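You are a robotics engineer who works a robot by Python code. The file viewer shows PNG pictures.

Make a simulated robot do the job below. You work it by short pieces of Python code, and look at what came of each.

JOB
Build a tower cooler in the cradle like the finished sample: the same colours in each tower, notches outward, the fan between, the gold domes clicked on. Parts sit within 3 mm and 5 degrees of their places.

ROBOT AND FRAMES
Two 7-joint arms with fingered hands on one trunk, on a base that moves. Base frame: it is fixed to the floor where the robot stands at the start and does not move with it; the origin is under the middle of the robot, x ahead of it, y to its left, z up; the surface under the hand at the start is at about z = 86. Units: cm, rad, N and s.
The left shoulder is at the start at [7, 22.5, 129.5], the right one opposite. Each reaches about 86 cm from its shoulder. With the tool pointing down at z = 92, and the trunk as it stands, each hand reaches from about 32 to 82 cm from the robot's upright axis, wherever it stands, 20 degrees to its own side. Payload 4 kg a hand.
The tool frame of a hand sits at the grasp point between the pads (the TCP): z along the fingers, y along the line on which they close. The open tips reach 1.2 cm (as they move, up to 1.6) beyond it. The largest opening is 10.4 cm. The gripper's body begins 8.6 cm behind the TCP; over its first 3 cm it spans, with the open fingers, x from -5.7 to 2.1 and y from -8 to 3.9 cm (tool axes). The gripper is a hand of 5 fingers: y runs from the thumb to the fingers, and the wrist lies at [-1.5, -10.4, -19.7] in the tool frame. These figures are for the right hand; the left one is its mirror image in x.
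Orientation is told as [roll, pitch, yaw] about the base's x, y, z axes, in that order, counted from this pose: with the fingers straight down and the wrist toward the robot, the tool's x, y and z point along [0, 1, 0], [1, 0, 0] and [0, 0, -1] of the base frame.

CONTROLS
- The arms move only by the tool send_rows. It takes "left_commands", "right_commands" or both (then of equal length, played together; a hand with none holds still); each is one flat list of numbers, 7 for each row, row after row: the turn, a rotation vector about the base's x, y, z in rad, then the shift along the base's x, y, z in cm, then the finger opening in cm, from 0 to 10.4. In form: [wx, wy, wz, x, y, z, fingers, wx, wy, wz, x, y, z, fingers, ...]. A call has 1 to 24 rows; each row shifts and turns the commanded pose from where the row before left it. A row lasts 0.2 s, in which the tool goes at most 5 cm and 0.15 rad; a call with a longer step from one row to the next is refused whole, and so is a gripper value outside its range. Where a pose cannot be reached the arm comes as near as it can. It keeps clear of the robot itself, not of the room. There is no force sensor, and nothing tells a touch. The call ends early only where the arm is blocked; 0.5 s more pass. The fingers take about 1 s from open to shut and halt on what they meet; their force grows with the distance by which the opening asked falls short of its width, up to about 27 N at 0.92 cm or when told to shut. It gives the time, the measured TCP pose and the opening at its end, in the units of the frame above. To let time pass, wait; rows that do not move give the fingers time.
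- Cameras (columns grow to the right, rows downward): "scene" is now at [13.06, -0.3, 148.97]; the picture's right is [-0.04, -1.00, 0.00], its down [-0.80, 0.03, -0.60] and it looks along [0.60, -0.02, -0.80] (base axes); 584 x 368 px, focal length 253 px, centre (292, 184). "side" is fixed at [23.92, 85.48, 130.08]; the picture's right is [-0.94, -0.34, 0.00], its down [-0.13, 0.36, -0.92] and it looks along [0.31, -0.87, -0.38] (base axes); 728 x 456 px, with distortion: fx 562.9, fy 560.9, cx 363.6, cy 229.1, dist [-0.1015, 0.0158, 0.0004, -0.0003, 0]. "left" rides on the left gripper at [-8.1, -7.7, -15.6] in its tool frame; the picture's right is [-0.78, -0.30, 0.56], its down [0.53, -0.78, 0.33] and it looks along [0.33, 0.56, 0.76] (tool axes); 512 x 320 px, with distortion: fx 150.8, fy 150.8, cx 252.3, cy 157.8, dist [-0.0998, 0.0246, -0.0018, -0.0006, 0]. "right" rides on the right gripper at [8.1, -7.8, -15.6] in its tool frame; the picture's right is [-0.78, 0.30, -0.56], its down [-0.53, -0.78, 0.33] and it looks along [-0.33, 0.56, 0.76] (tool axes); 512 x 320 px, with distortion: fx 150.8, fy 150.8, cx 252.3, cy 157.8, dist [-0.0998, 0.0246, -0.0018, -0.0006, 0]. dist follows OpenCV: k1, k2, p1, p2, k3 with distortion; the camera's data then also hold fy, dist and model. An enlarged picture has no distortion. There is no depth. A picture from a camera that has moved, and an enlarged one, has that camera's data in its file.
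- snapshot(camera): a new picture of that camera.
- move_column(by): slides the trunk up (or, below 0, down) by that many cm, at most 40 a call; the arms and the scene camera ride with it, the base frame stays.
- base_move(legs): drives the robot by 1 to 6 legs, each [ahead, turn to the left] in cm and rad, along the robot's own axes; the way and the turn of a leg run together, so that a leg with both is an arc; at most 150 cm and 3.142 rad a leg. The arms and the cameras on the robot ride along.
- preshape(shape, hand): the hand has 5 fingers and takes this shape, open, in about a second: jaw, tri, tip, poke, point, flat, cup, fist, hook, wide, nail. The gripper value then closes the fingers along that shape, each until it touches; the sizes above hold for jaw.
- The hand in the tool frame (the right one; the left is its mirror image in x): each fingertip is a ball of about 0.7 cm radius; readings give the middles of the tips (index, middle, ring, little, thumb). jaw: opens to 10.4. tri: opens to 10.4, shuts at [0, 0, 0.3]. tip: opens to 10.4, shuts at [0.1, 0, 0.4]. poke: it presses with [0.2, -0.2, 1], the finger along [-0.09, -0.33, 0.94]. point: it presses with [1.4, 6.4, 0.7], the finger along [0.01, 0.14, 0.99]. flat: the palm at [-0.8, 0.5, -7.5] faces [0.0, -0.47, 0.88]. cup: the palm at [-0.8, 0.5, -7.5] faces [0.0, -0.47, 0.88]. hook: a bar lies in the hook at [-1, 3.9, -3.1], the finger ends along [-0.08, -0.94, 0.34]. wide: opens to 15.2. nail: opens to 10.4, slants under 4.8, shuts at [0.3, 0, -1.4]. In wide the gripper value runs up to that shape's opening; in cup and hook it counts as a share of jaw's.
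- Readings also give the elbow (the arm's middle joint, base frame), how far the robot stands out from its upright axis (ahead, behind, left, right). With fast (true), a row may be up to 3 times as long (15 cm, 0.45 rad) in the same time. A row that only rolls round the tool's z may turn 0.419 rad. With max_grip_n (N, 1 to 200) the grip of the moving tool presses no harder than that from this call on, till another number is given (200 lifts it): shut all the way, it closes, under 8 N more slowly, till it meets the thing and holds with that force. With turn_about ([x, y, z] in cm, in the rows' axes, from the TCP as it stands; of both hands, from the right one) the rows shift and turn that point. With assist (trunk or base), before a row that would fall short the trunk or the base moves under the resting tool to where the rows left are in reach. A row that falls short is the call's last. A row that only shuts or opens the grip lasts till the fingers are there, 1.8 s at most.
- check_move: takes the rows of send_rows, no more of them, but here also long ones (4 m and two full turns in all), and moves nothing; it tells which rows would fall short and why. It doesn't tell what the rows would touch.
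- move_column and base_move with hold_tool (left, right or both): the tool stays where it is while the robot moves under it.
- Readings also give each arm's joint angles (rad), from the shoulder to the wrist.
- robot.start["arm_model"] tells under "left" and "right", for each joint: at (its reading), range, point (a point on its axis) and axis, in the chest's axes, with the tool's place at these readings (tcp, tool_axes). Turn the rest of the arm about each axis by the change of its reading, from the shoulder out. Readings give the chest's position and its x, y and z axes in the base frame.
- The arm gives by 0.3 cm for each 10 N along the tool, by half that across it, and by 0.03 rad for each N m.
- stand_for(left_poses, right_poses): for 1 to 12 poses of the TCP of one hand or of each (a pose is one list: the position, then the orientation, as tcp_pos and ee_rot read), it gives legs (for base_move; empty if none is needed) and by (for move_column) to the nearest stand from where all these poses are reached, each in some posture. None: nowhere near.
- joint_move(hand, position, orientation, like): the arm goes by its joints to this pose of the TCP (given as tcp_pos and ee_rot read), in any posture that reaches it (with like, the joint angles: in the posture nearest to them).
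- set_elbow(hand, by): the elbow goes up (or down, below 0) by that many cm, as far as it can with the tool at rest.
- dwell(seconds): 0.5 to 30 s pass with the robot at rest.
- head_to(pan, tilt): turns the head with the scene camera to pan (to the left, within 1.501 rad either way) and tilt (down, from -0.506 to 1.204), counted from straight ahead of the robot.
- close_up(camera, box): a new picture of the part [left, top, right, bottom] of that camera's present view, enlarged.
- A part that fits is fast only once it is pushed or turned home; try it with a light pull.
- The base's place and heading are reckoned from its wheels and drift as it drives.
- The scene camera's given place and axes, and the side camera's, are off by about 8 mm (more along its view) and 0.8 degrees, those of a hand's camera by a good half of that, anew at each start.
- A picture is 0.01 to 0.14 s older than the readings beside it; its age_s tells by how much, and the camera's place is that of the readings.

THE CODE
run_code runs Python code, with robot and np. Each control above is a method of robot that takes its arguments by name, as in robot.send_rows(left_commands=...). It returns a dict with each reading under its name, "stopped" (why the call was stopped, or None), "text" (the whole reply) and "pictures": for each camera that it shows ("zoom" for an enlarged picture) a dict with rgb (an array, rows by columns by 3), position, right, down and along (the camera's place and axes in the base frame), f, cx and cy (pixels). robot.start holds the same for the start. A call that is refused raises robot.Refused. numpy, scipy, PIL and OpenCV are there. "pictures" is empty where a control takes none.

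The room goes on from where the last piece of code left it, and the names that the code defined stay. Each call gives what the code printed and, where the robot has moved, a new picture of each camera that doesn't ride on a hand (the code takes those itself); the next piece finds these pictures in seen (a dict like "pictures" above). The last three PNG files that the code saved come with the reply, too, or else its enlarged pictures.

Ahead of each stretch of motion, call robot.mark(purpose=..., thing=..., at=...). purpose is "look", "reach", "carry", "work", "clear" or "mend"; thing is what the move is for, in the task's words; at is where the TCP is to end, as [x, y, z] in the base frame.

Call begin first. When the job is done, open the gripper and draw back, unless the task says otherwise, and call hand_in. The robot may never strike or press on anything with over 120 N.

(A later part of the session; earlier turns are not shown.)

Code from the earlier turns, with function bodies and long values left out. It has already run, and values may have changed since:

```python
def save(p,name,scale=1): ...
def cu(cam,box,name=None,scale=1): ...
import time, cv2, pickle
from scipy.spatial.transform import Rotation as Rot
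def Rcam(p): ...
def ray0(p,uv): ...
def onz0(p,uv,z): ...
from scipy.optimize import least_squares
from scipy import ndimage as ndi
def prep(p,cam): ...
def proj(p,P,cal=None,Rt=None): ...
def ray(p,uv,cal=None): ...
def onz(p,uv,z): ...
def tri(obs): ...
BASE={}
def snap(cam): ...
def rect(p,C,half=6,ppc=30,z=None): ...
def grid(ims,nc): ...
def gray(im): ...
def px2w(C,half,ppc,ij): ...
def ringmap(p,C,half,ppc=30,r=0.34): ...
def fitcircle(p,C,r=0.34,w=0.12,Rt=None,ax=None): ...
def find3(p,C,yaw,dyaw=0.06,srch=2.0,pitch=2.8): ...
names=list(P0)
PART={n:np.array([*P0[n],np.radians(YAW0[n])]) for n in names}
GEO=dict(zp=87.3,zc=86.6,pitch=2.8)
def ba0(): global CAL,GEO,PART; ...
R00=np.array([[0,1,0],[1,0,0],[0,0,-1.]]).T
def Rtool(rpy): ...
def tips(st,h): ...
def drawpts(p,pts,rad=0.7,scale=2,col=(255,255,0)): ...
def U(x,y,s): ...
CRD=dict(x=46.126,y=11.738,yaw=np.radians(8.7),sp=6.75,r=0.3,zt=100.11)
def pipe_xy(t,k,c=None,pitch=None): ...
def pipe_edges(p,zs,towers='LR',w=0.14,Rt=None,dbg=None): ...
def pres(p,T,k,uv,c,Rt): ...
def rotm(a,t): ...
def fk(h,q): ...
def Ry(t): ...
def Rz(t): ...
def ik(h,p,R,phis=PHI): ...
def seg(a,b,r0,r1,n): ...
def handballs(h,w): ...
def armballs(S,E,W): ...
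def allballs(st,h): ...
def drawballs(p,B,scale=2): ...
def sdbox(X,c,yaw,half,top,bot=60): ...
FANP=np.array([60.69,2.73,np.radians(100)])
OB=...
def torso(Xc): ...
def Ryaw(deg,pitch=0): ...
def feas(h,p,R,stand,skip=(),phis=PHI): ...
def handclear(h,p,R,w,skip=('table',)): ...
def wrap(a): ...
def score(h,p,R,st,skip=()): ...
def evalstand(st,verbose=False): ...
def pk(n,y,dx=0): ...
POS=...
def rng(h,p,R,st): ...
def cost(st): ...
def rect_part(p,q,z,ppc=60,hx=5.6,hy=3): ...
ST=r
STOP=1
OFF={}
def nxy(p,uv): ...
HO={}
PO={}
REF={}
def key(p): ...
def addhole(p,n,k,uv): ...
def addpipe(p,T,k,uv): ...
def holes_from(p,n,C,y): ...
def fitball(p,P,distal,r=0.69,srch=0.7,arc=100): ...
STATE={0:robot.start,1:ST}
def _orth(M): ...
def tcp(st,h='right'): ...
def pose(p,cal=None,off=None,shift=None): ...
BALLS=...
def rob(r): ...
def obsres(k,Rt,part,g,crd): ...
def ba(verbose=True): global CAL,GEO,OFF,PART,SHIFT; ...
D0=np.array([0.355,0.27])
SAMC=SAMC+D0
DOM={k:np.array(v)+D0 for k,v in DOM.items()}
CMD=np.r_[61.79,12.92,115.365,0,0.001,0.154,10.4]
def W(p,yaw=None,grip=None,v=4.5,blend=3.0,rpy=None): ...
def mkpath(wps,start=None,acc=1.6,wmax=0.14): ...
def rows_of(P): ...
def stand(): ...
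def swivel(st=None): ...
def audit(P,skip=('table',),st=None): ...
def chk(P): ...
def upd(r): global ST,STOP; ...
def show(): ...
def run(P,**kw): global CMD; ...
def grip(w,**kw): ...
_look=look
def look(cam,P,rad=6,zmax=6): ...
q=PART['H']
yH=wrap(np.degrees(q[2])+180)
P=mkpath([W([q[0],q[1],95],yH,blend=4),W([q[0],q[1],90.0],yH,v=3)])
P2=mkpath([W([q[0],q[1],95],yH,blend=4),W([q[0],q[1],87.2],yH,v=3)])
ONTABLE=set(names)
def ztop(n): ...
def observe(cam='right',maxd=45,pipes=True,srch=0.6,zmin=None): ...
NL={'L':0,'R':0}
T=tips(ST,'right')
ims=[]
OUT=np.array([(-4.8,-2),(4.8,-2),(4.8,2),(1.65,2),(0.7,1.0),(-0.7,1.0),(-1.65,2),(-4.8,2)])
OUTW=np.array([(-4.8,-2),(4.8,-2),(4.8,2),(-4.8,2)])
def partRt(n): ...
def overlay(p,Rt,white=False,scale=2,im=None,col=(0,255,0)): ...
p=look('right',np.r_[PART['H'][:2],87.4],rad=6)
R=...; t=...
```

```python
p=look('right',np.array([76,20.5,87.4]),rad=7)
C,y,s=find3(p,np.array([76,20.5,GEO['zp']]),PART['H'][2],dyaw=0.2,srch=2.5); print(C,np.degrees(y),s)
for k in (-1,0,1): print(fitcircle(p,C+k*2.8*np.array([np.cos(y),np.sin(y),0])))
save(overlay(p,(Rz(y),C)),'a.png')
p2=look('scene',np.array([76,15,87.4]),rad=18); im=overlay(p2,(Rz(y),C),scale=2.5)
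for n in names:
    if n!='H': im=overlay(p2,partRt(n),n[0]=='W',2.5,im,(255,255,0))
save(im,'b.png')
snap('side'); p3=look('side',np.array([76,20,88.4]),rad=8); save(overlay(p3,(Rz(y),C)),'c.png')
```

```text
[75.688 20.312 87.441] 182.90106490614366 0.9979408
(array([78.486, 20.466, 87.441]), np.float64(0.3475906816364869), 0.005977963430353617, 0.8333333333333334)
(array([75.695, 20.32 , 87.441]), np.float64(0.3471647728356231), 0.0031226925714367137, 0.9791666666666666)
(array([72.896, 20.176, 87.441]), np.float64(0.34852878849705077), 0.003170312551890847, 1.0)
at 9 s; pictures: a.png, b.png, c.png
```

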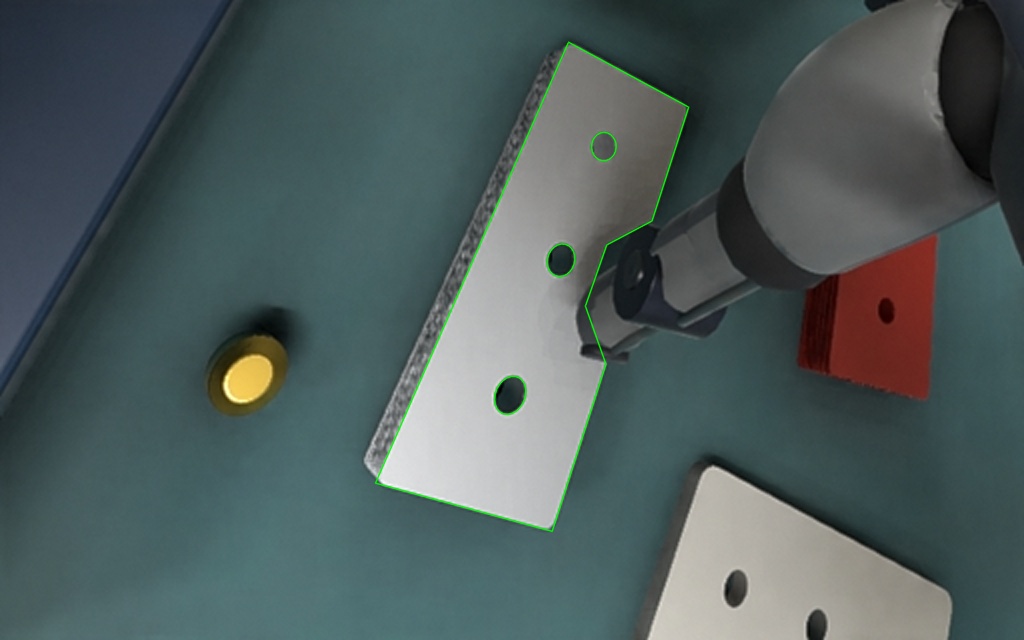

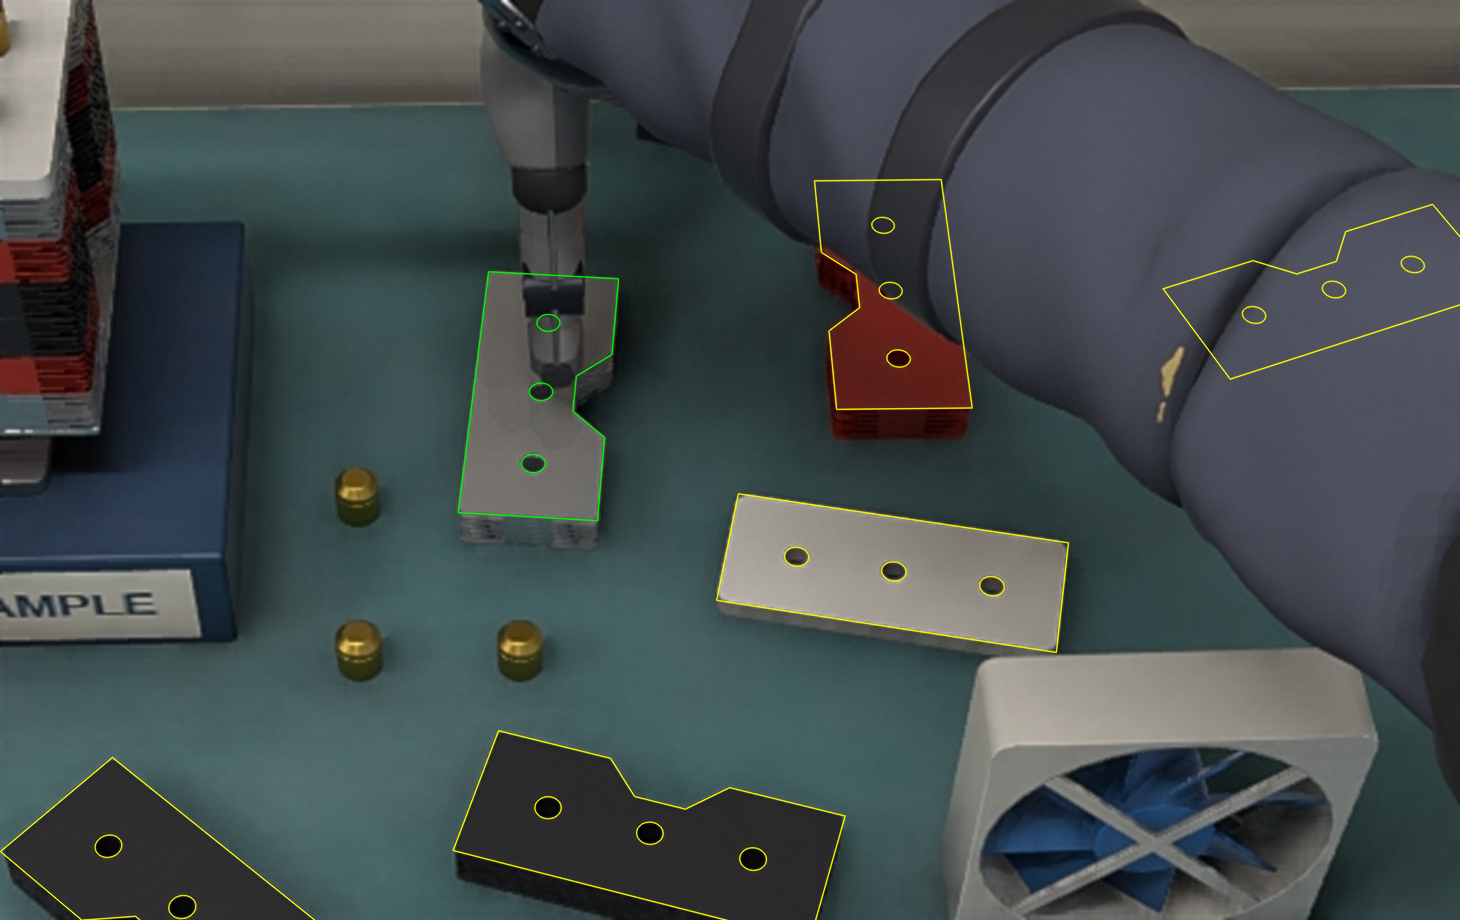

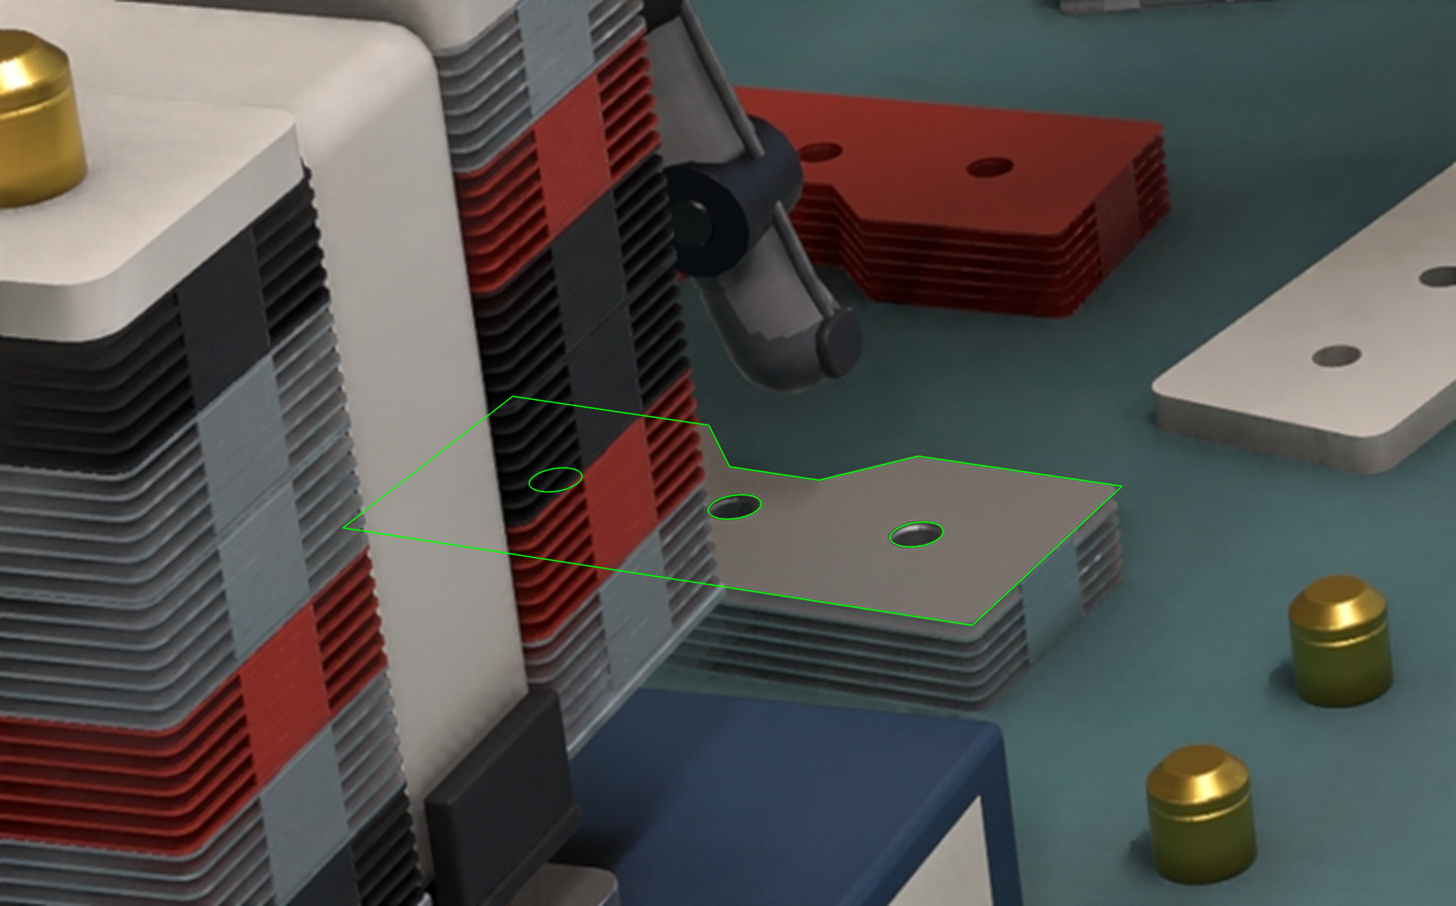

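```python
def moved(n,q):
    for k in HO: HO[k]=[h for h in HO[k] if h[0]!=n]
    PART[n]=np.array(q,float)
moved('H',[75.692,20.32,np.radians(182.97)]); holes_from(p,'H',C,y)
ZT=GEO['zp']-1.4
def terr():
    R,t=tcp(ST); return np.r_[t-CMD[:3],np.array(ST['right_ee_rot'])-CMD[3:6]]
e=terr(); q=PART['H']; g=np.array([q[0],q[1],ZT+1.18])-e[:3]*0.7; rp=np.array([0,0,q[2]-np.pi])-e[3:]*0.7
P=mkpath([W(g+[0,0,2.5],rpy=rp,v=3,blend=1.0),W(g,v=1.5)]); audit(P); print(P[:,:3])
robot.mark(purpose='reach',thing='grey fin pack',at=[float(v) for v in g]); run(P)
R,t=tcp(ST); print('pack in tool',R.T@(np.r_[PART['H'][:2],GEO['zp']]-t))
p=look('right',np.r_[PART['H'][:2],87.4],rad=9); save(overlay(p,partRt('H'),im=drawpts(p,tips(ST,'right')[[0,1,4]])),'a.png')
p=look('side',np.r_[70,25,96],rad=14); save(p,'b.png',2)
```

```text
rows 5 hand clearance {'sample': 0.5, 'fwall': 1.6} swivel ranges -5:135 -5:135 -5:135 -5:135 -5:135 -5:135
[[80.957 19.689 90.   ]
 [80.009 19.791 89.944]
 [77.988 20.008 89.825]
 [75.918 20.231 89.362]
 [75.746 20.249 88.051]
 [75.746 20.249 87.193]]
t 10.9 stop 3 tcp [75.76 20.42 87.23] err [0.01 0.17 0.04] [-3.  1. -0.] w 10.2 elbow [46.21, -5.68, 111.9] swivel 59 q [0.986, 0.051, -1.204, 0.915, 0.353, -1.084, 1.077] chest z 129.41 stopped: None
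pack in tool [-0.097 -0.072 -0.211]
at 11 s; pictures: scene, side, a.png, b.png
```

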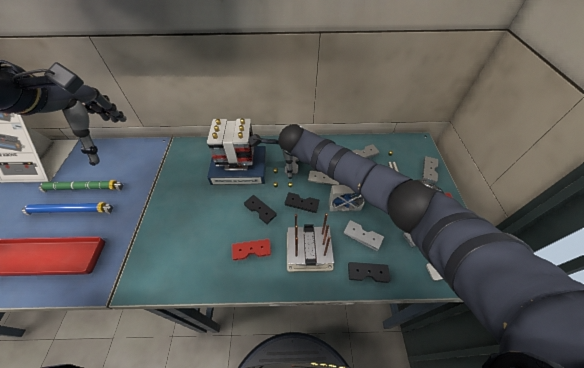

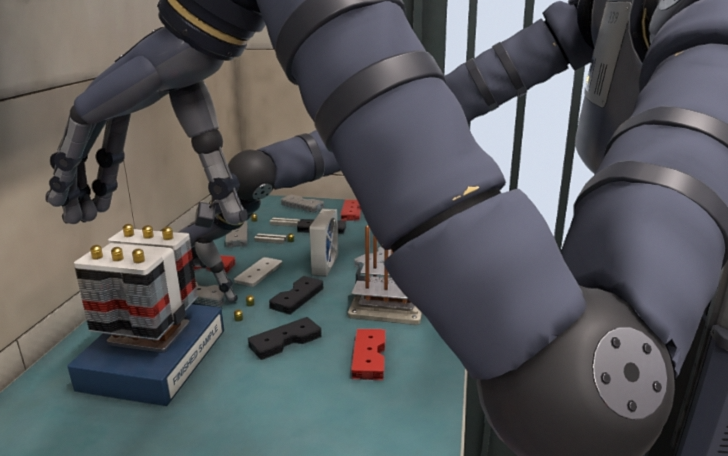

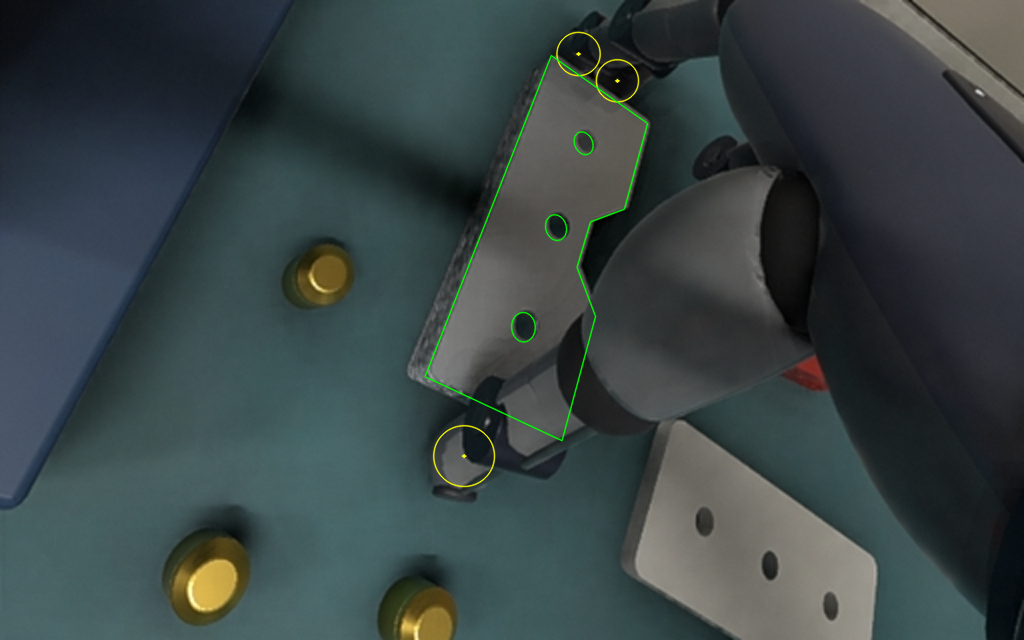

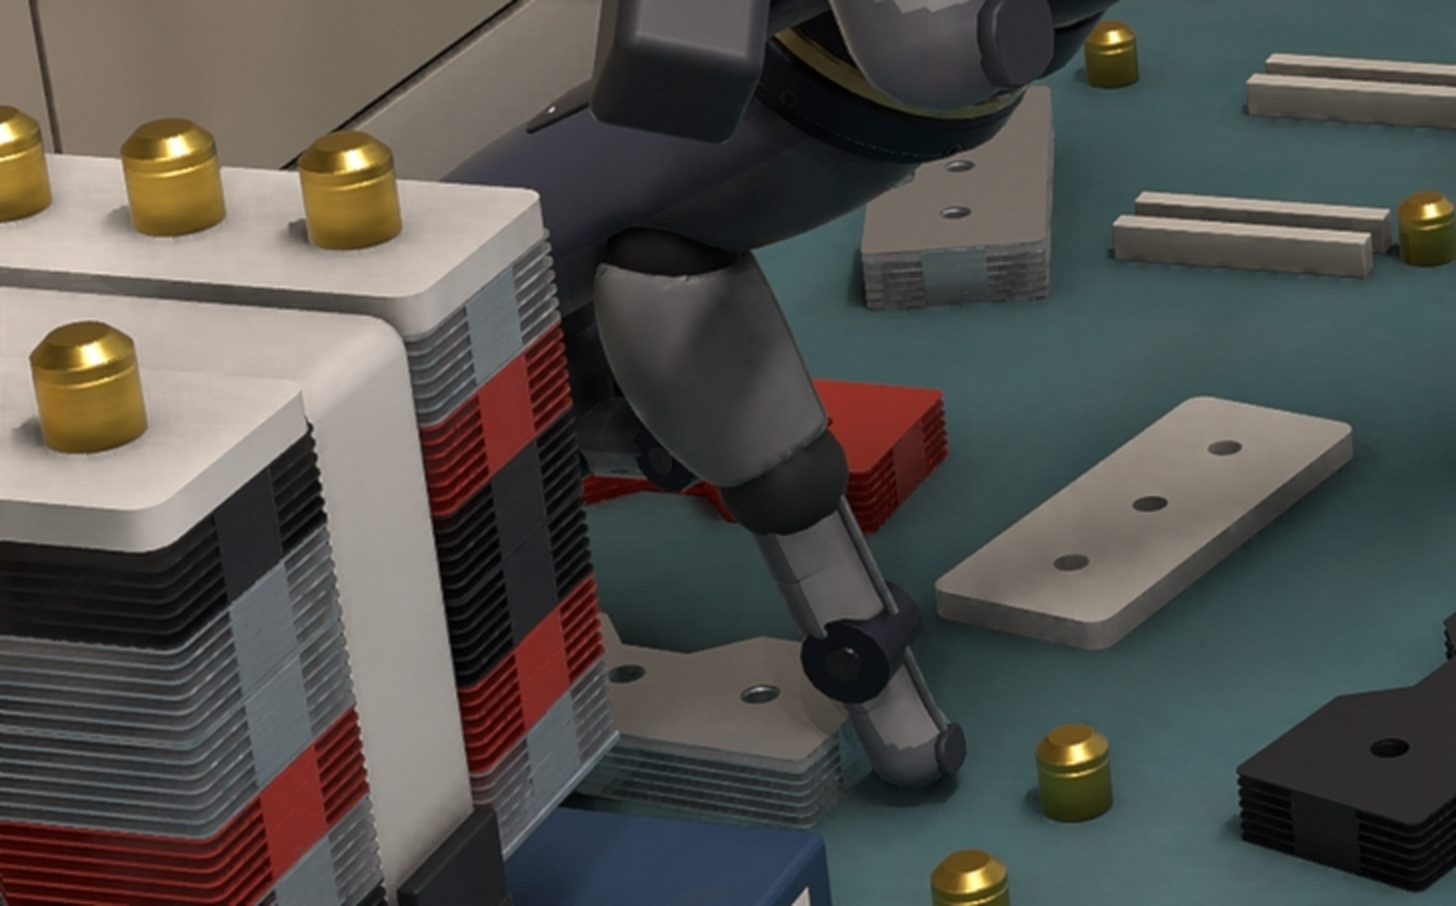

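```python
robot.mark(purpose='reach',thing='grey fin pack',at=[float(v) for v in CMD[:3]])
grip(8.4,max_grip_n=15)
def fitpart(pics,Rt,white=False,w=0.25,iters=5,dbg=False,edges=True):
    """pose of a pack's top face from its hole rims and outline in the pictures"""
    R,t=Rt; O=OUTW if white else OUT; P=[];N=[];K=[]
    for k in(-1,0,1):
        for a in np.linspace(0,2*np.pi,28,endpoint=False): P.append([k*2.8+.35*np.cos(a),.35*np.sin(a),0]); N.append([np.cos(a),np.sin(a),0]); K.append(0)
    if edges:
      for a,b in zip(O,np.roll(O,-1,0)):
        L=np.linalg.norm(b-a); d=(b-a)/L; m=0.55 if white else (0.35 if L>2 else 0.2)
        for s in np.arange(m,L-m,0.15): P.append([*(a+d*s),0]); N.append([d[1],-d[0],0]); K.append(1)
    P=np.array(P);N=np.array(N);K=np.array(K); Ls=[np.log(p['rgb'].astype(np.float32)+25) for p in pics]; Rts=[pose(p) for p in pics]
    R0,t0=R,t
    for it in range(iters):
        obs=[]; s=np.linspace(-w,w,41)
        for p,L,cRt in zip(pics,Ls,Rts):
            X=t+(P[:,None,:]+N[:,None,:]*s[None,:,None])@R.T; uv=proj(p,X,Rt=cRt)
            ins=(uv.min((1,2))>1)&(uv[...,0].max(1)<L.shape[1]-2)&(uv[...,1].max(1)<L.shape[0]-2)
            I=np.stack([ndi.map_coordinates(L[...,j],[uv[...,1],uv[...,0]],order=1) for j in range(3)],-1)
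            g=ndi.gaussian_filter1d(I,max(1.2,0.018/(s[1]-s[0])),axis=1,order=1,mode='nearest')/(s[1]-s[0])
            m=np.where(K[:,None]==0,g.mean(2),np.linalg.norm(g,axis=2)/1.7)*np.exp(-0.5*(s/w)**2)
            j=m[:,1:-1].argmax(1)+1; i=np.arange(len(j)); y0,y1,y2=m[i,j-1],m[i,j],m[i,j+1]
            ds=np.clip(0.5*(y0-y2)/np.minimum(y0-2*y1+y2,-1e-9),-1,1); so=s[j]+ds*(s[1]-s[0]); ok=ins&(y1>0.6)&(j>1)&(j<39)
            Xo=t+(P+N*so[:,None])@R.T; d=Xo-cRt[1]; tg=np.cross([0,0,1.],N)@R.T; n=np.cross(d,tg); n/=np.linalg.norm(n,axis=1)[:,None]
            obs.append((P[ok],n[ok],np.tile(cRt[1],(ok.sum(),1)),K[ok]))
        Pp,n,c,kk=[np.concatenate(x) for x in zip(*obs)]
        def f(x):
            Rn=Rot.from_rotvec(x[:3]).as_matrix()@R; r=((t+x[3:]+Pp@Rn.T-c)*n).sum(1)/(0.008+w*0.08)
            return np.r_[rob(r*np.where(kk==0,1,0.7)),Rot.from_matrix(Rn@R0.T).as_rotvec()/0.05,(t+x[3:]-t0)/0.3]
        so=least_squares(f,np.zeros(6),x_scale=[.01]*3+[.1]*3); R=Rot.from_rotvec(so.x[:3]).as_matrix()@R; t=t+so.x[3:]; w=max(0.06,w*0.6)
    r=np.abs(((t+Pp@R.T-c)*n).sum(1)); sd=np.sqrt(np.diag(np.linalg.inv(so.jac.T@so.jac)))
    return (R,t),dict(holes=int(((r<0.015)&(kk==0)).sum()),edge=int(((r<0.015)&(kk==1)).sum()),sd=sd.round(4).tolist())
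def partpics(Rt,cam='right'):
    R,t=Rt; return [p for p in (look(cam,t+R@[s,0,0],rad=3.3) for s in(-2.6,2.6)) if p is not None]
def intool(Rt):
    R,t=tcp(ST); return R.T@Rt[0],R.T@(Rt[1]-t)
def inworld(G):
    R,t=tcp(ST); return R@G[0],t+R@G[1]
def eul(R): return np.degrees(Rot.from_matrix(R).as_euler('xyz')).round(2)
Rt,info=fitpart(partpics(partRt('H')),partRt('H')); print(Rt[1],eul(Rt[0]),info)
G=intool(Rt); print('in tool',G[1])
p=look('right',Rt[1],rad=7); save(overlay(p,Rt),'a.png')
p=look('side',np.r_[71,20,87.5],rad=2); save(drawpts(p,tips(ST,'right')[[4]]),'b.png')
```

```text
t 11.8 stop 4 tcp [75.76 20.41 87.24] err [0.01 0.16 0.05] [-3.  1. -0.] w 9.17 elbow [46.21, -5.68, 111.9] swivel 59 q [0.986, 0.051, -1.204, 0.915, 0.353, -1.084, 1.077] chest z 129.41 stopped: None
tips [[0.96, 5.17, 0.4], [-0.89, 5.29, 0.36], [-2.49, -0.7, -5.68], [-3.72, -0.85, -6.35], [0.02, -5.47, 0.37]]
[75.625 20.309 87.549] [   0.53    0.42 -176.57] {'holes': 100, 'edge': 142, 'sd': [0.0029, 0.0025, 0.0013, 0.01, 0.011, 0.0217]}
in tool [-0.094 -0.139 -0.309]
at 12 s; pictures: scene, side, a.png, b.png
```

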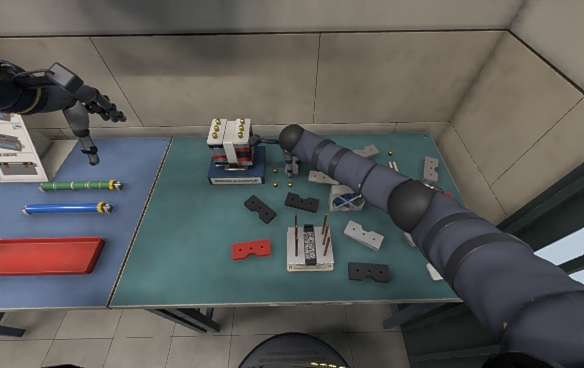

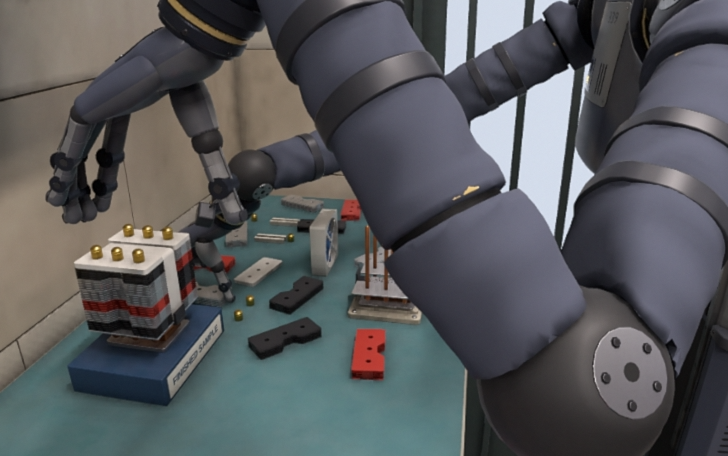

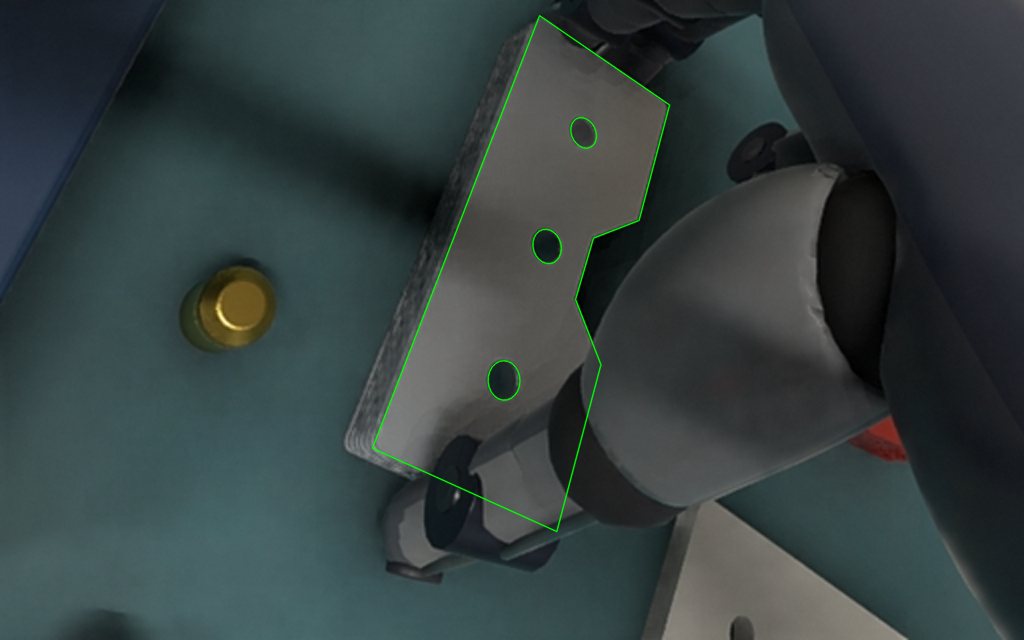

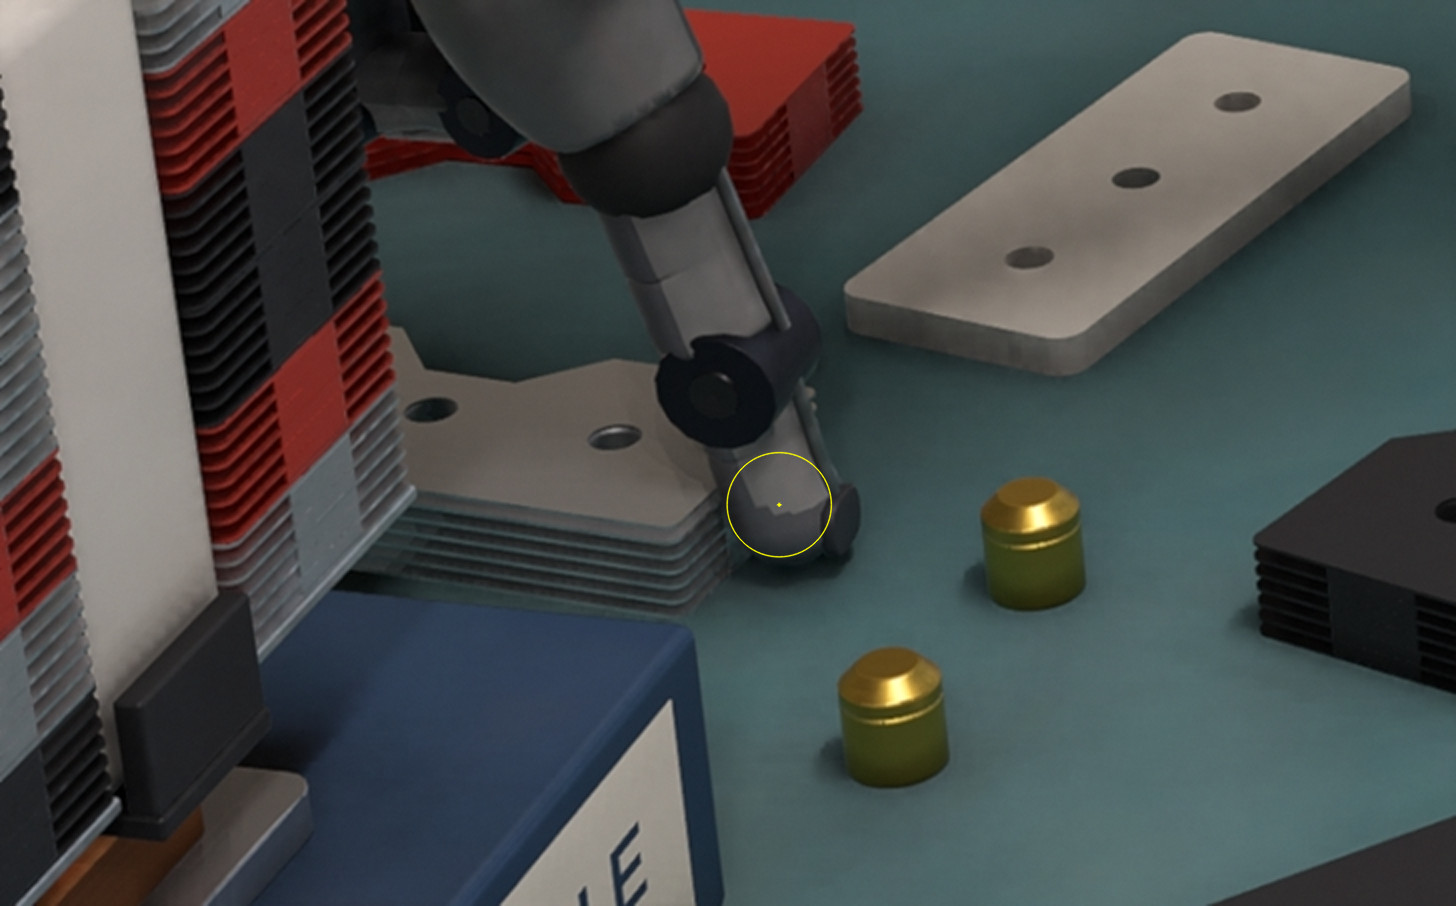

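```python
def fitpart(pics,Rt,white=False,w=0.25,iters=5,edges=True,ew=0.6):
    R,t=Rt; O=OUTW if white else OUT; P=[];N=[];K=[]
    for k in(-1,0,1):
        for a in np.linspace(0,2*np.pi,28,endpoint=False): P.append([k*2.8+.35*np.cos(a),.35*np.sin(a),0]); N.append([np.cos(a),np.sin(a),0]); K.append(0)
    if edges:
      for a,b in zip(O,np.roll(O,-1,0)):
        L=np.linalg.norm(b-a); d=(b-a)/L; m=0.55 if white else (0.35 if L>2 else 0.2)
        for s in np.arange(m,L-m,0.15): P.append([*(a+d*s),0]); N.append([d[1],-d[0],0]); K.append(1)
    P=np.array(P);N=np.array(N);K=np.array(K); Ls=[p['rgb'].astype(np.float32) for p in pics]; Rts=[pose(p) for p in pics]
    R0,t0=R,t; bias=np.zeros(2)
    for it in range(iters):
        obs=[]; s=np.linspace(-w,w,41)
        for p,L,cRt in zip(pics,Ls,Rts):
            X=t+(P[:,None,:]+N[:,None,:]*s[None,:,None])@R.T; uv=proj(p,X,Rt=cRt)
            ins=(uv.min((1,2))>1)&(uv[...,0].max(1)<L.shape[1]-2)&(uv[...,1].max(1)<L.shape[0]-2)
            I=np.stack([ndi.map_coordinates(L[...,j],[uv[...,1],uv[...,0]],order=1) for j in range(3)],-1); I=I/(I.mean((1,2),keepdims=True)+25)
            g=ndi.gaussian_filter1d(I,max(1.2,0.018/(s[1]-s[0])),axis=1,order=1,mode='nearest')/(s[1]-s[0])
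            m=np.where(K[:,None]==0,g.mean(2),np.linalg.norm(g,axis=2)/1.7)*np.exp(-0.2*(s/w)**2)
            j=m[:,1:-1].argmax(1)+1; i=np.arange(len(j)); y0,y1,y2=m[i,j-1],m[i,j],m[i,j+1]
            ds=np.clip(0.5*(y0-y2)/np.minimum(y0-2*y1+y2,-1e-9),-1,1); so=s[j]+ds*(s[1]-s[0]); ok=ins&(y1>0.6)&(j>1)&(j<39)
            Xo=t+(P+N*so[:,None])@R.T; d=Xo-cRt[1]; tg=np.cross([0,0,1.],N)@R.T; n=np.cross(d,tg); n/=np.linalg.norm(n,axis=1)[:,None]
            obs.append((P[ok],N[ok],n[ok],np.tile(cRt[1],(ok.sum(),1)),K[ok]))
        Pp,Nn,n,c,kk=[np.concatenate(x) for x in zip(*obs)]
        def f(x):
            Rn=Rot.from_rotvec(x[:3]).as_matrix()@R; r=((t+x[3:6]+(Pp+Nn*x[6:][kk][:,None])@Rn.T-c)*n).sum(1)/(0.004+w*0.08)
            return np.r_[rob(r*np.where(kk==0,1,ew)),Rot.from_matrix(Rn@R0.T).as_rotvec()/0.05,(t+x[3:6]-t0)/0.3,x[6:]/0.01]
        so=least_squares(f,np.r_[np.zeros(6),bias],x_scale=[.01]*3+[.1]*3+[.01]*2); R=Rot.from_rotvec(so.x[:3]).as_matrix()@R; t=t+so.x[3:6]; bias=so.x[6:]; w=max(0.06,w*0.6)
    r=np.abs(((t+(Pp+Nn*bias[kk][:,None])@R.T-c)*n).sum(1)); sd=np.sqrt(np.diag(np.linalg.inv(so.jac.T@so.jac)))
    return (R,t),dict(holes=int(((r<0.015)&(kk==0)).sum()),edge=int(((r<0.015)&(kk==1)).sum()),sd=sd[:6].round(3).tolist(),bias=bias.round(3).tolist())
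pp=partpics(partRt('H'))
Rt,info=fitpart(pp,partRt('H')); print(Rt[1],eul(Rt[0]),info)
Rt2,info=fitpart(pp,Rt,edges=False,w=0.1); print(Rt2[1],eul(Rt2[0]),info)
Rw,info=fitpart(partpics(partRt('W1')),partRt('W1'),white=True); print(Rw[1]-partRt('W1')[1],eul(Rw[0]),np.degrees(PART['W1'][2]),info)
Rs,info=fitpart(pp+[look('side',Rt[1],rad=5)],Rt); print(Rs[1],eul(Rs[0]),info)
G=intool(Rt)
s0=stand()
POS2=[pk('A',55.6),pk('D',12.8),pk('F',8),pk('I',29.5),pk('K',-23.4),pk('L',-58.3),pk('B',80.7),pk('C',3),pk('E',15.8),pk('G',-74.4),pk('J',-13),pk('W1',-3.8),pk('W2',15.6)]+POS[14:]
for dz in (6,7,8,9): print(dz,' '.join('%s%s'%(n,str(rng('right',p,R,(*s0[:3],dz))).replace(' ','')) for n,p,R in POS2))
```

```text
[75.632 20.305 87.537] [   0.17    0.47 -176.55] {'holes': 101, 'edge': 145, 'sd': [0.003, 0.002, 0.001, 0.009, 0.01, 0.019], 'bias': [0.006, 0.002]}
[75.638 20.298 87.525] [   1.41    0.56 -176.49] {'holes': 102, 'edge': 0, 'sd': [0.012, 0.006, 0.003, 0.018, 0.02, 0.038], 'bias': [0.005, 0.0]}
[ 0.038 -0.004  0.095] [  0.03  -0.02 -93.78] -93.7664810505162 {'holes': 167, 'edge': 266, 'sd': [0.001, 0.002, 0.0, 0.005, 0.03, 0.027], 'bias': [0.002, 0.004]}
[75.688 20.241 87.409] [  -0.57    0.87 -176.33] {'holes': 137, 'edge': 222, 'sd': [0.001, 0.001, 0.001, 0.002, 0.002, 0.003], 'bias': [0.008, 0.021]}
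6 A(5,130) D(-30,135) F(-30,135) I(-30,135) K(-5,120) L(0,130) B(-20,130) C(-5,115) E(15,120) G(-30,135) J(-30,140) W1(-20,135) W2(15,80) fan(-5,130) d1(-15,135) d5(15,85) d6(-30,140) L8_95(10,130) L8_103(10,150) L98_95(5,130) L98_103(5,130) R8_95(5,120) R8_103(5,135) R98_95(0,125) R98_103(15,125) fanup(75,155)
7 A(5,130) D(-30,135) F(-30,135) I(-30,130) K(-5,120) L(0,130) B(-25,125) C(-5,115) E(15,120) G(-30,135) J(-30,140) W1(-20,135) W2(15,85) fan(-10,130) d1(-15,135) d5(15,90) d6(-30,140) L8_95(10,130) L8_103(10,145) L98_95(5,130) L98_103(5,130) R8_95(5,120) R8_103(5,130) R98_95(0,125) R98_103(15,125) fanup(70,150)
8 A(5,130) D(-30,135) F(-30,135) INone K(-5,120) L(0,130) B(-25,125) C(-5,115) E(15,120) G(-30,135) J(-30,145) W1(-20,130) W2(15,85) fan(-15,125) d1(-15,135) d5(15,90) d6(-30,145) L8_95(10,125) L8_103(10,145) L98_95(5,130) L98_103(5,130) R8_95(5,120) R8_103(5,130) R98_95(0,125) R98_103(10,125) fanup(65,150)
9 A(5,130) D(-30,135) FNone INone K(-5,120) L(0,130) B(-25,125) C(-5,115) E(15,120) G(-30,135) J(-30,145) W1(-20,130) W2(15,85) fan(-25,125) d1(-15,130) d5(15,90) d6(-30,145) L8_95(10,125) L8_103(10,140) L98_95(5,130) L98_103(5,130) R8_95(5,120) R8_103(0,130) R98_95(0,125) R98_103(10,125) fanup(5,145)
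at 12 s; pictures: 231_zoom.png, 232_zoom.png, 233_zoom.png
```

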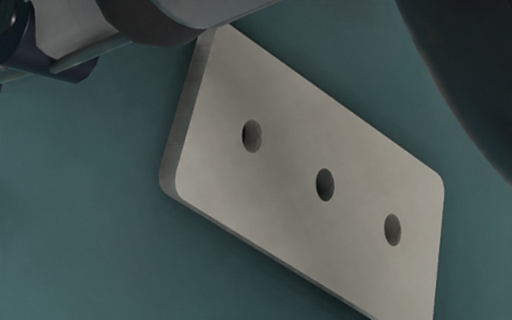

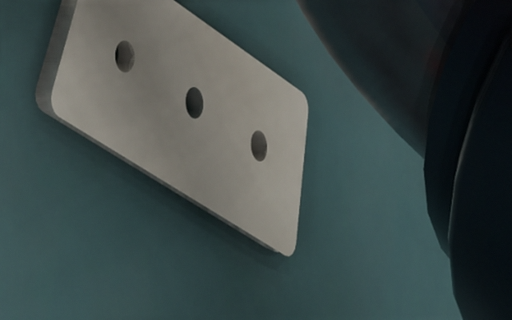

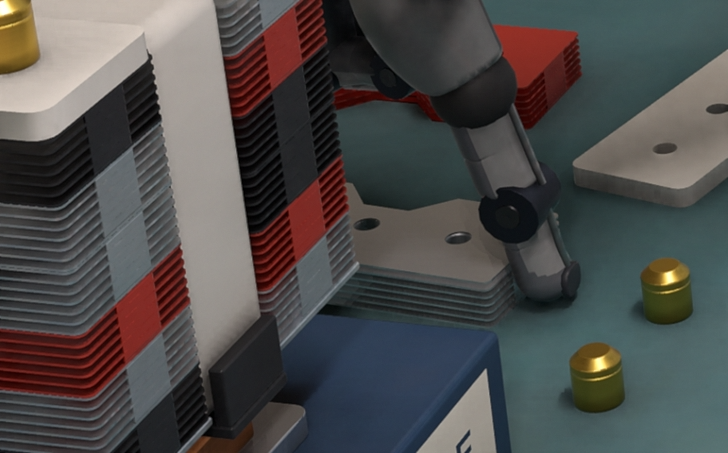

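```python
ZTIP=100.12; ZSH=90.22
def goal(T,ztop_,flip=False):
    return Rz(CRD['yaw']+(0 if (T=='L')!=flip else np.pi)),np.r_[pipe_xy(T,0),ztop_]
def tcp_for(Rt,G):
    R=Rt[0]@G[0].T; return Rt[1]-R@G[1],Rot.from_matrix(R@R00.T).as_euler('xyz')
def mark(purpose,thing,at): robot.mark(purpose=purpose,thing=thing,at=[round(float(v),2) for v in at[:3]])
h,rp=tcp_for(goal('R',ZTIP+0.6+1.4),G); print(h,rp)
mark('carry','grey fin pack',h)
ONTABLE.discard('H')
r=robot.move_column(by=7); upd(r); CMD[2]+=7; show()
P=mkpath([W([62,14,103.3],rpy=rp*0.6+CMD[3:6]*0.4,blend=6),W(h+[2,0.4,1.2],rpy=rp,blend=2),W(h,v=2)]); audit(P,skip=('table','cooler')); print(P[:,:3])
if chk(P): run(P)
```

```text
[ 47.069   8.822 101.822] [0.002 0.006 0.139]
t 13.2 stop 5 tcp [75.59 20.52 94.13] err [-0.16  0.27 -0.06] [-3.  1. -0.] w 9.18 elbow [46.17, -5.72, 119.12] swivel 60 q [0.995, 0.052, -1.227, 0.913, 0.37, -1.079, 1.087] chest z 136.45 stopped: None
rows 10 hand clearance {} swivel ranges -5:135 -5:135 -10:135 -10:135 -10:135 0:135 5:135 5:135 5:135 5:130 5:130
[[ 75.746  20.249  94.193]
 [ 74.78   19.81   94.833]
 [ 72.64   18.837  96.25 ]
 [ 69.431  17.378  98.376]
 [ 66.019  15.83  100.618]
 [ 62.332  14.246 102.319]
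 [ 58.351  12.664 103.12 ]
 [ 54.261  11.14  103.134]
 [ 50.456   9.734 103.052]
 [ 48.033   9.014 102.401]
 [ 47.069   8.822 101.822]]
check: every row is in reach
t 15.6 stop 6 tcp [ 47.     9.03 101.95] err [-0.07  0.21  0.13] [2. 1. 2.] w 9.06 elbow [39.77, -24.37, 115.27] swivel 59 q [0.705, 0.607, -1.33, 2.342, 0.204, -1.761, 1.422] chest z 136.48 stopped: None
at 16 s; pictures: scene, side
```

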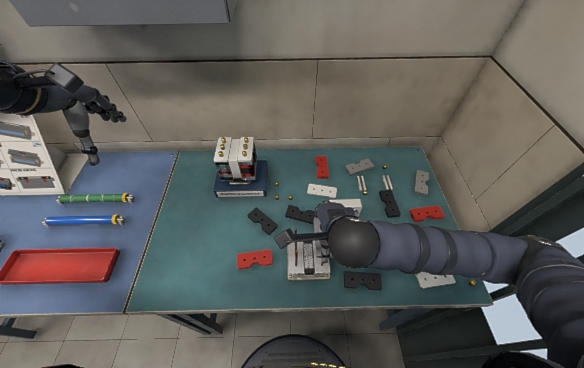

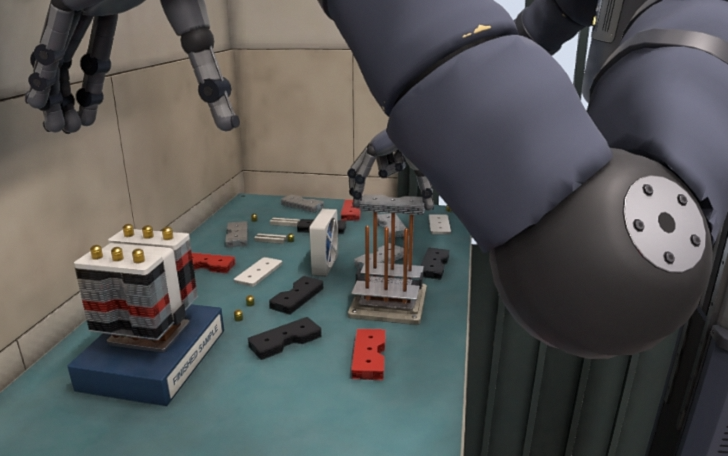

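```python
def tcpc():
    R,t=tcp(ST); o=OFF.get((STOP,'right'))
    return (R,t) if o is None else (Rot.from_rotvec(o[:3]).as_matrix()@R,t+o[3:])
def intool(Rt):
    R,t=tcpc(); return R.T@Rt[0],R.T@(Rt[1]-t)
def inworld(G):
    R,t=tcpc(); return R@G[0],t+R@G[1]
def locate(cam='right',**kw):
    k=(STOP,cam); HO.pop(k,None); PO.pop(k,None); OFF.pop(k,None)
    observe(cam,**kw)
    if k not in REF or not(HO.get(k) or PO.get(k)): print('nothing seen'); return
    def f(x): return np.r_[rob(obsres(k,pose(REF[k],None,{k:x}),PART,GEO,CRD)),x/np.array([.002]*3+[.1]*3)]
    s=least_squares(f,np.zeros(6),x_scale=[.002]*3+[.1]*3); OFF[k]=s.x
    print('offset',(s.x*[1e3,1e3,1e3,1,1,1]).round(2),'res',np.median(np.abs(s.fun)).round(2),'sd',np.sqrt(np.diag(np.linalg.inv(s.jac.T@s.jac)))[3:].round(3))
locate()
Rt,info=fitpart(partpics(inworld(G)),inworld(G)); print(Rt[1],eul(Rt[0]),info)
G2=intool(Rt); print(G2[1]-G[1],eul(G2[0]@G[0].T))
def report(Rt,T,th=1.4):
    R,t=Rt; out=[]
    for k in(-1,0,1):
        X=t+R@[2.8*k,0,-th]; j=min((-1,0,1),key=lambda j:np.linalg.norm(pipe_xy(T,j)-X[:2])); out.append(np.r_[X[:2]-pipe_xy(T,j),X[2]-ZTIP].round(3).tolist())
    print('hole bottoms - pipe tips',out,'tilt deg',np.degrees(np.arccos(R[2,2])).round(2))
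report(Rt,'R')
def drawpipes(p,im,scale=2,z0=97):
    for T in 'LR':
        for k in(-1,0,1):
            uv=(proj(p,np.array([[*pipe_xy(T,k),z0],[*pipe_xy(T,k),ZTIP]]))+.5)*scale-.5; cv2.polylines(im,[np.round(uv*16).astype(np.int32)],False,(255,255,0),1,cv2.LINE_AA,4)
    return im
p=look('right',Rt[1]-[0,-2,2],rad=8); save(drawpipes(p,overlay(p,Rt)),'a.png')
p=look('side',Rt[1]-[0,0,1],rad=7); save(drawpipes(p,overlay(p,Rt)),'b.png')
```

```text
right [('A', 3, [0.08, -0.08]), ('B', 3, [0.08, -0.08]), ('C', 3, [0.0, -0.17]), ('E', 3, [0.04, -0.04]), ('L', 32), ('R', 24)]
offset [ 1.54 -0.3   1.27  0.    0.06 -0.14] res 0.17 sd [0.013 0.007 0.009]
[ 46.89    9.071 102.15 ] [  -0.58   -0.34 -171.64] {'holes': 93, 'edge': 137, 'sd': [0.003, 0.002, 0.001, 0.011, 0.009, 0.021], 'bias': [0.009, -0.006]}
[ 0.095  0.019 -0.039] [0.33 0.37 0.43]
hole bottoms - pipe tips [[-0.071, 0.368, 0.614], [-0.073, 0.379, 0.63], [-0.075, 0.391, 0.647]] tilt deg 0.67
at 16 s; pictures: a.png, b.png
```

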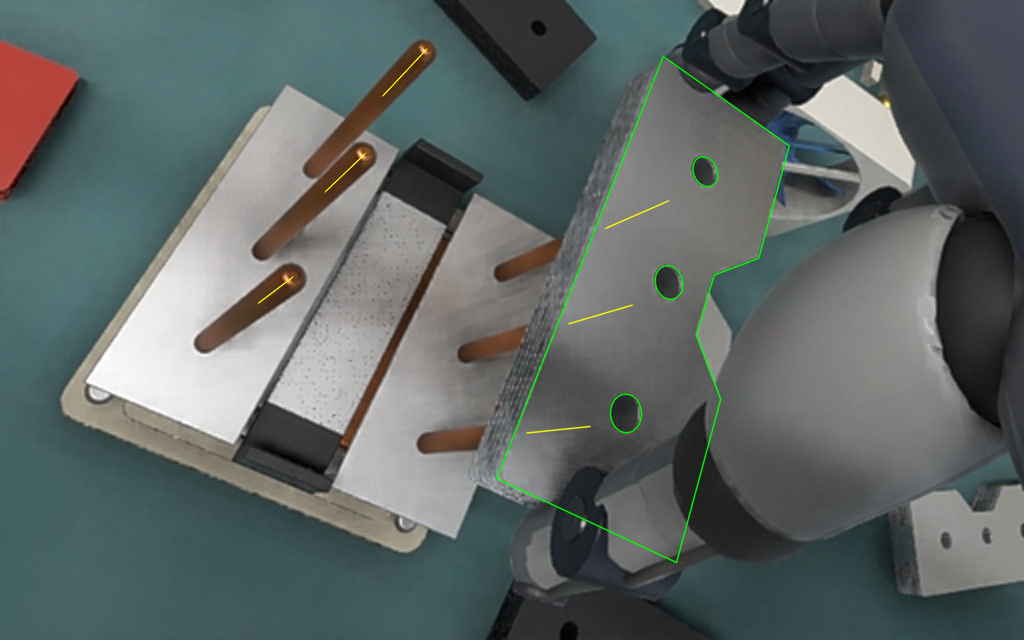

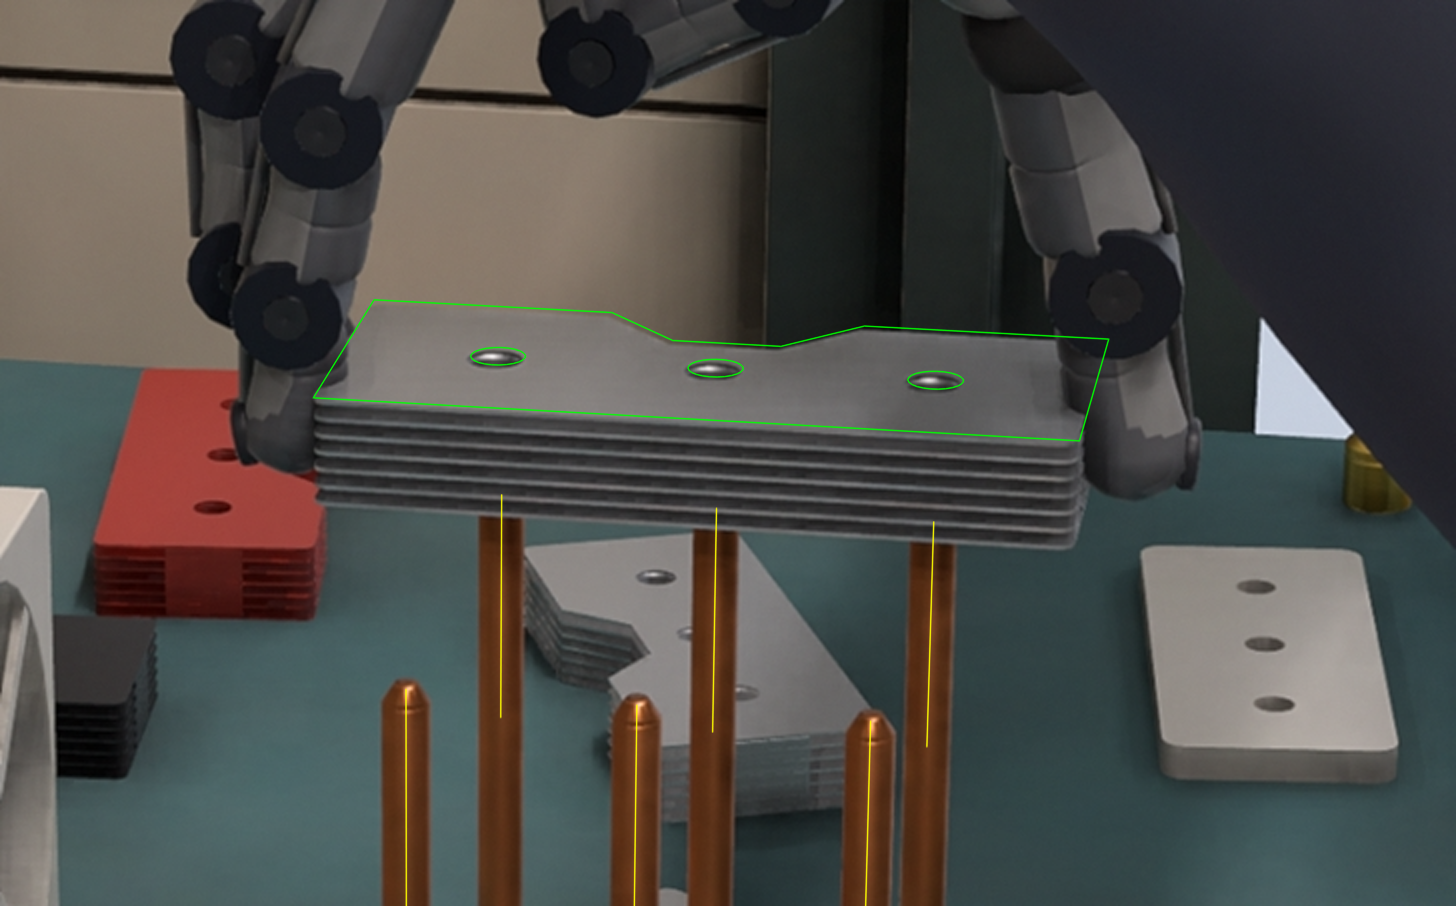

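```python
def corrected(Rt,Rg,gain=1.0):
    """commanded pose that takes the held part from Rt to Rg"""
    R,t=tcpc(); dR=Rg[0]@Rt[0].T; t2=Rg[1]+dR@(t-Rt[1])
    return CMD[:3]+(t2-t),Rot.from_matrix(dR@Rtool(CMD[3:6])@R00.T).as_euler('xyz')
G=G2
h,rp=corrected(Rt,goal('R',ZTIP+0.12+1.4))
P=np.array([CMD,np.r_[h+[0,0,0.25],rp,CMD[6]],np.r_[h,rp,CMD[6]]]); run(P)
locate()
Rt,info=fitpart(partpics(inworld(G)),inworld(G),w=0.15); print(Rt[1],eul(Rt[0]),info); report(Rt,'R')
p=look('side',Rt[1]-[0,0,1],rad=7); save(drawpipes(p,overlay(p,Rt)),'b.png')
```

```text
t 16.2 stop 7 tcp [ 47.1    8.52 101.33] err [-0.03  0.07  0.02] [-1. -2.  2.] w 9.06 elbow [39.56, -24.32, 115.28] swivel 59 q [0.698, 0.618, -1.342, 2.335, 0.182, -1.752, 1.417] chest z 136.48 stopped: None
right [('A', 3, [-0.04, -0.08]), ('B', 3, [0.0, -0.08]), ('C', 3, [0.0, -0.12]), ('E', 3, [-0.04, -0.12]), ('L', 34), ('R', 31)]
offset [ 0.37  0.57 -2.18  0.01  0.11 -0.02] res 0.13 sd [0.011 0.006 0.009]
[ 47.018   8.606 101.63 ] [   0.      0.13 -171.34] {'holes': 74, 'edge': 140, 'sd': [0.003, 0.002, 0.001, 0.011, 0.01, 0.022], 'bias': [0.001, -0.004]}
hole bottoms - pipe tips [[0.068, -0.096, 0.116], [0.068, -0.099, 0.11], [0.069, -0.102, 0.103]] tilt deg 0.13
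at 16 s; pictures: scene, side, b.png
```

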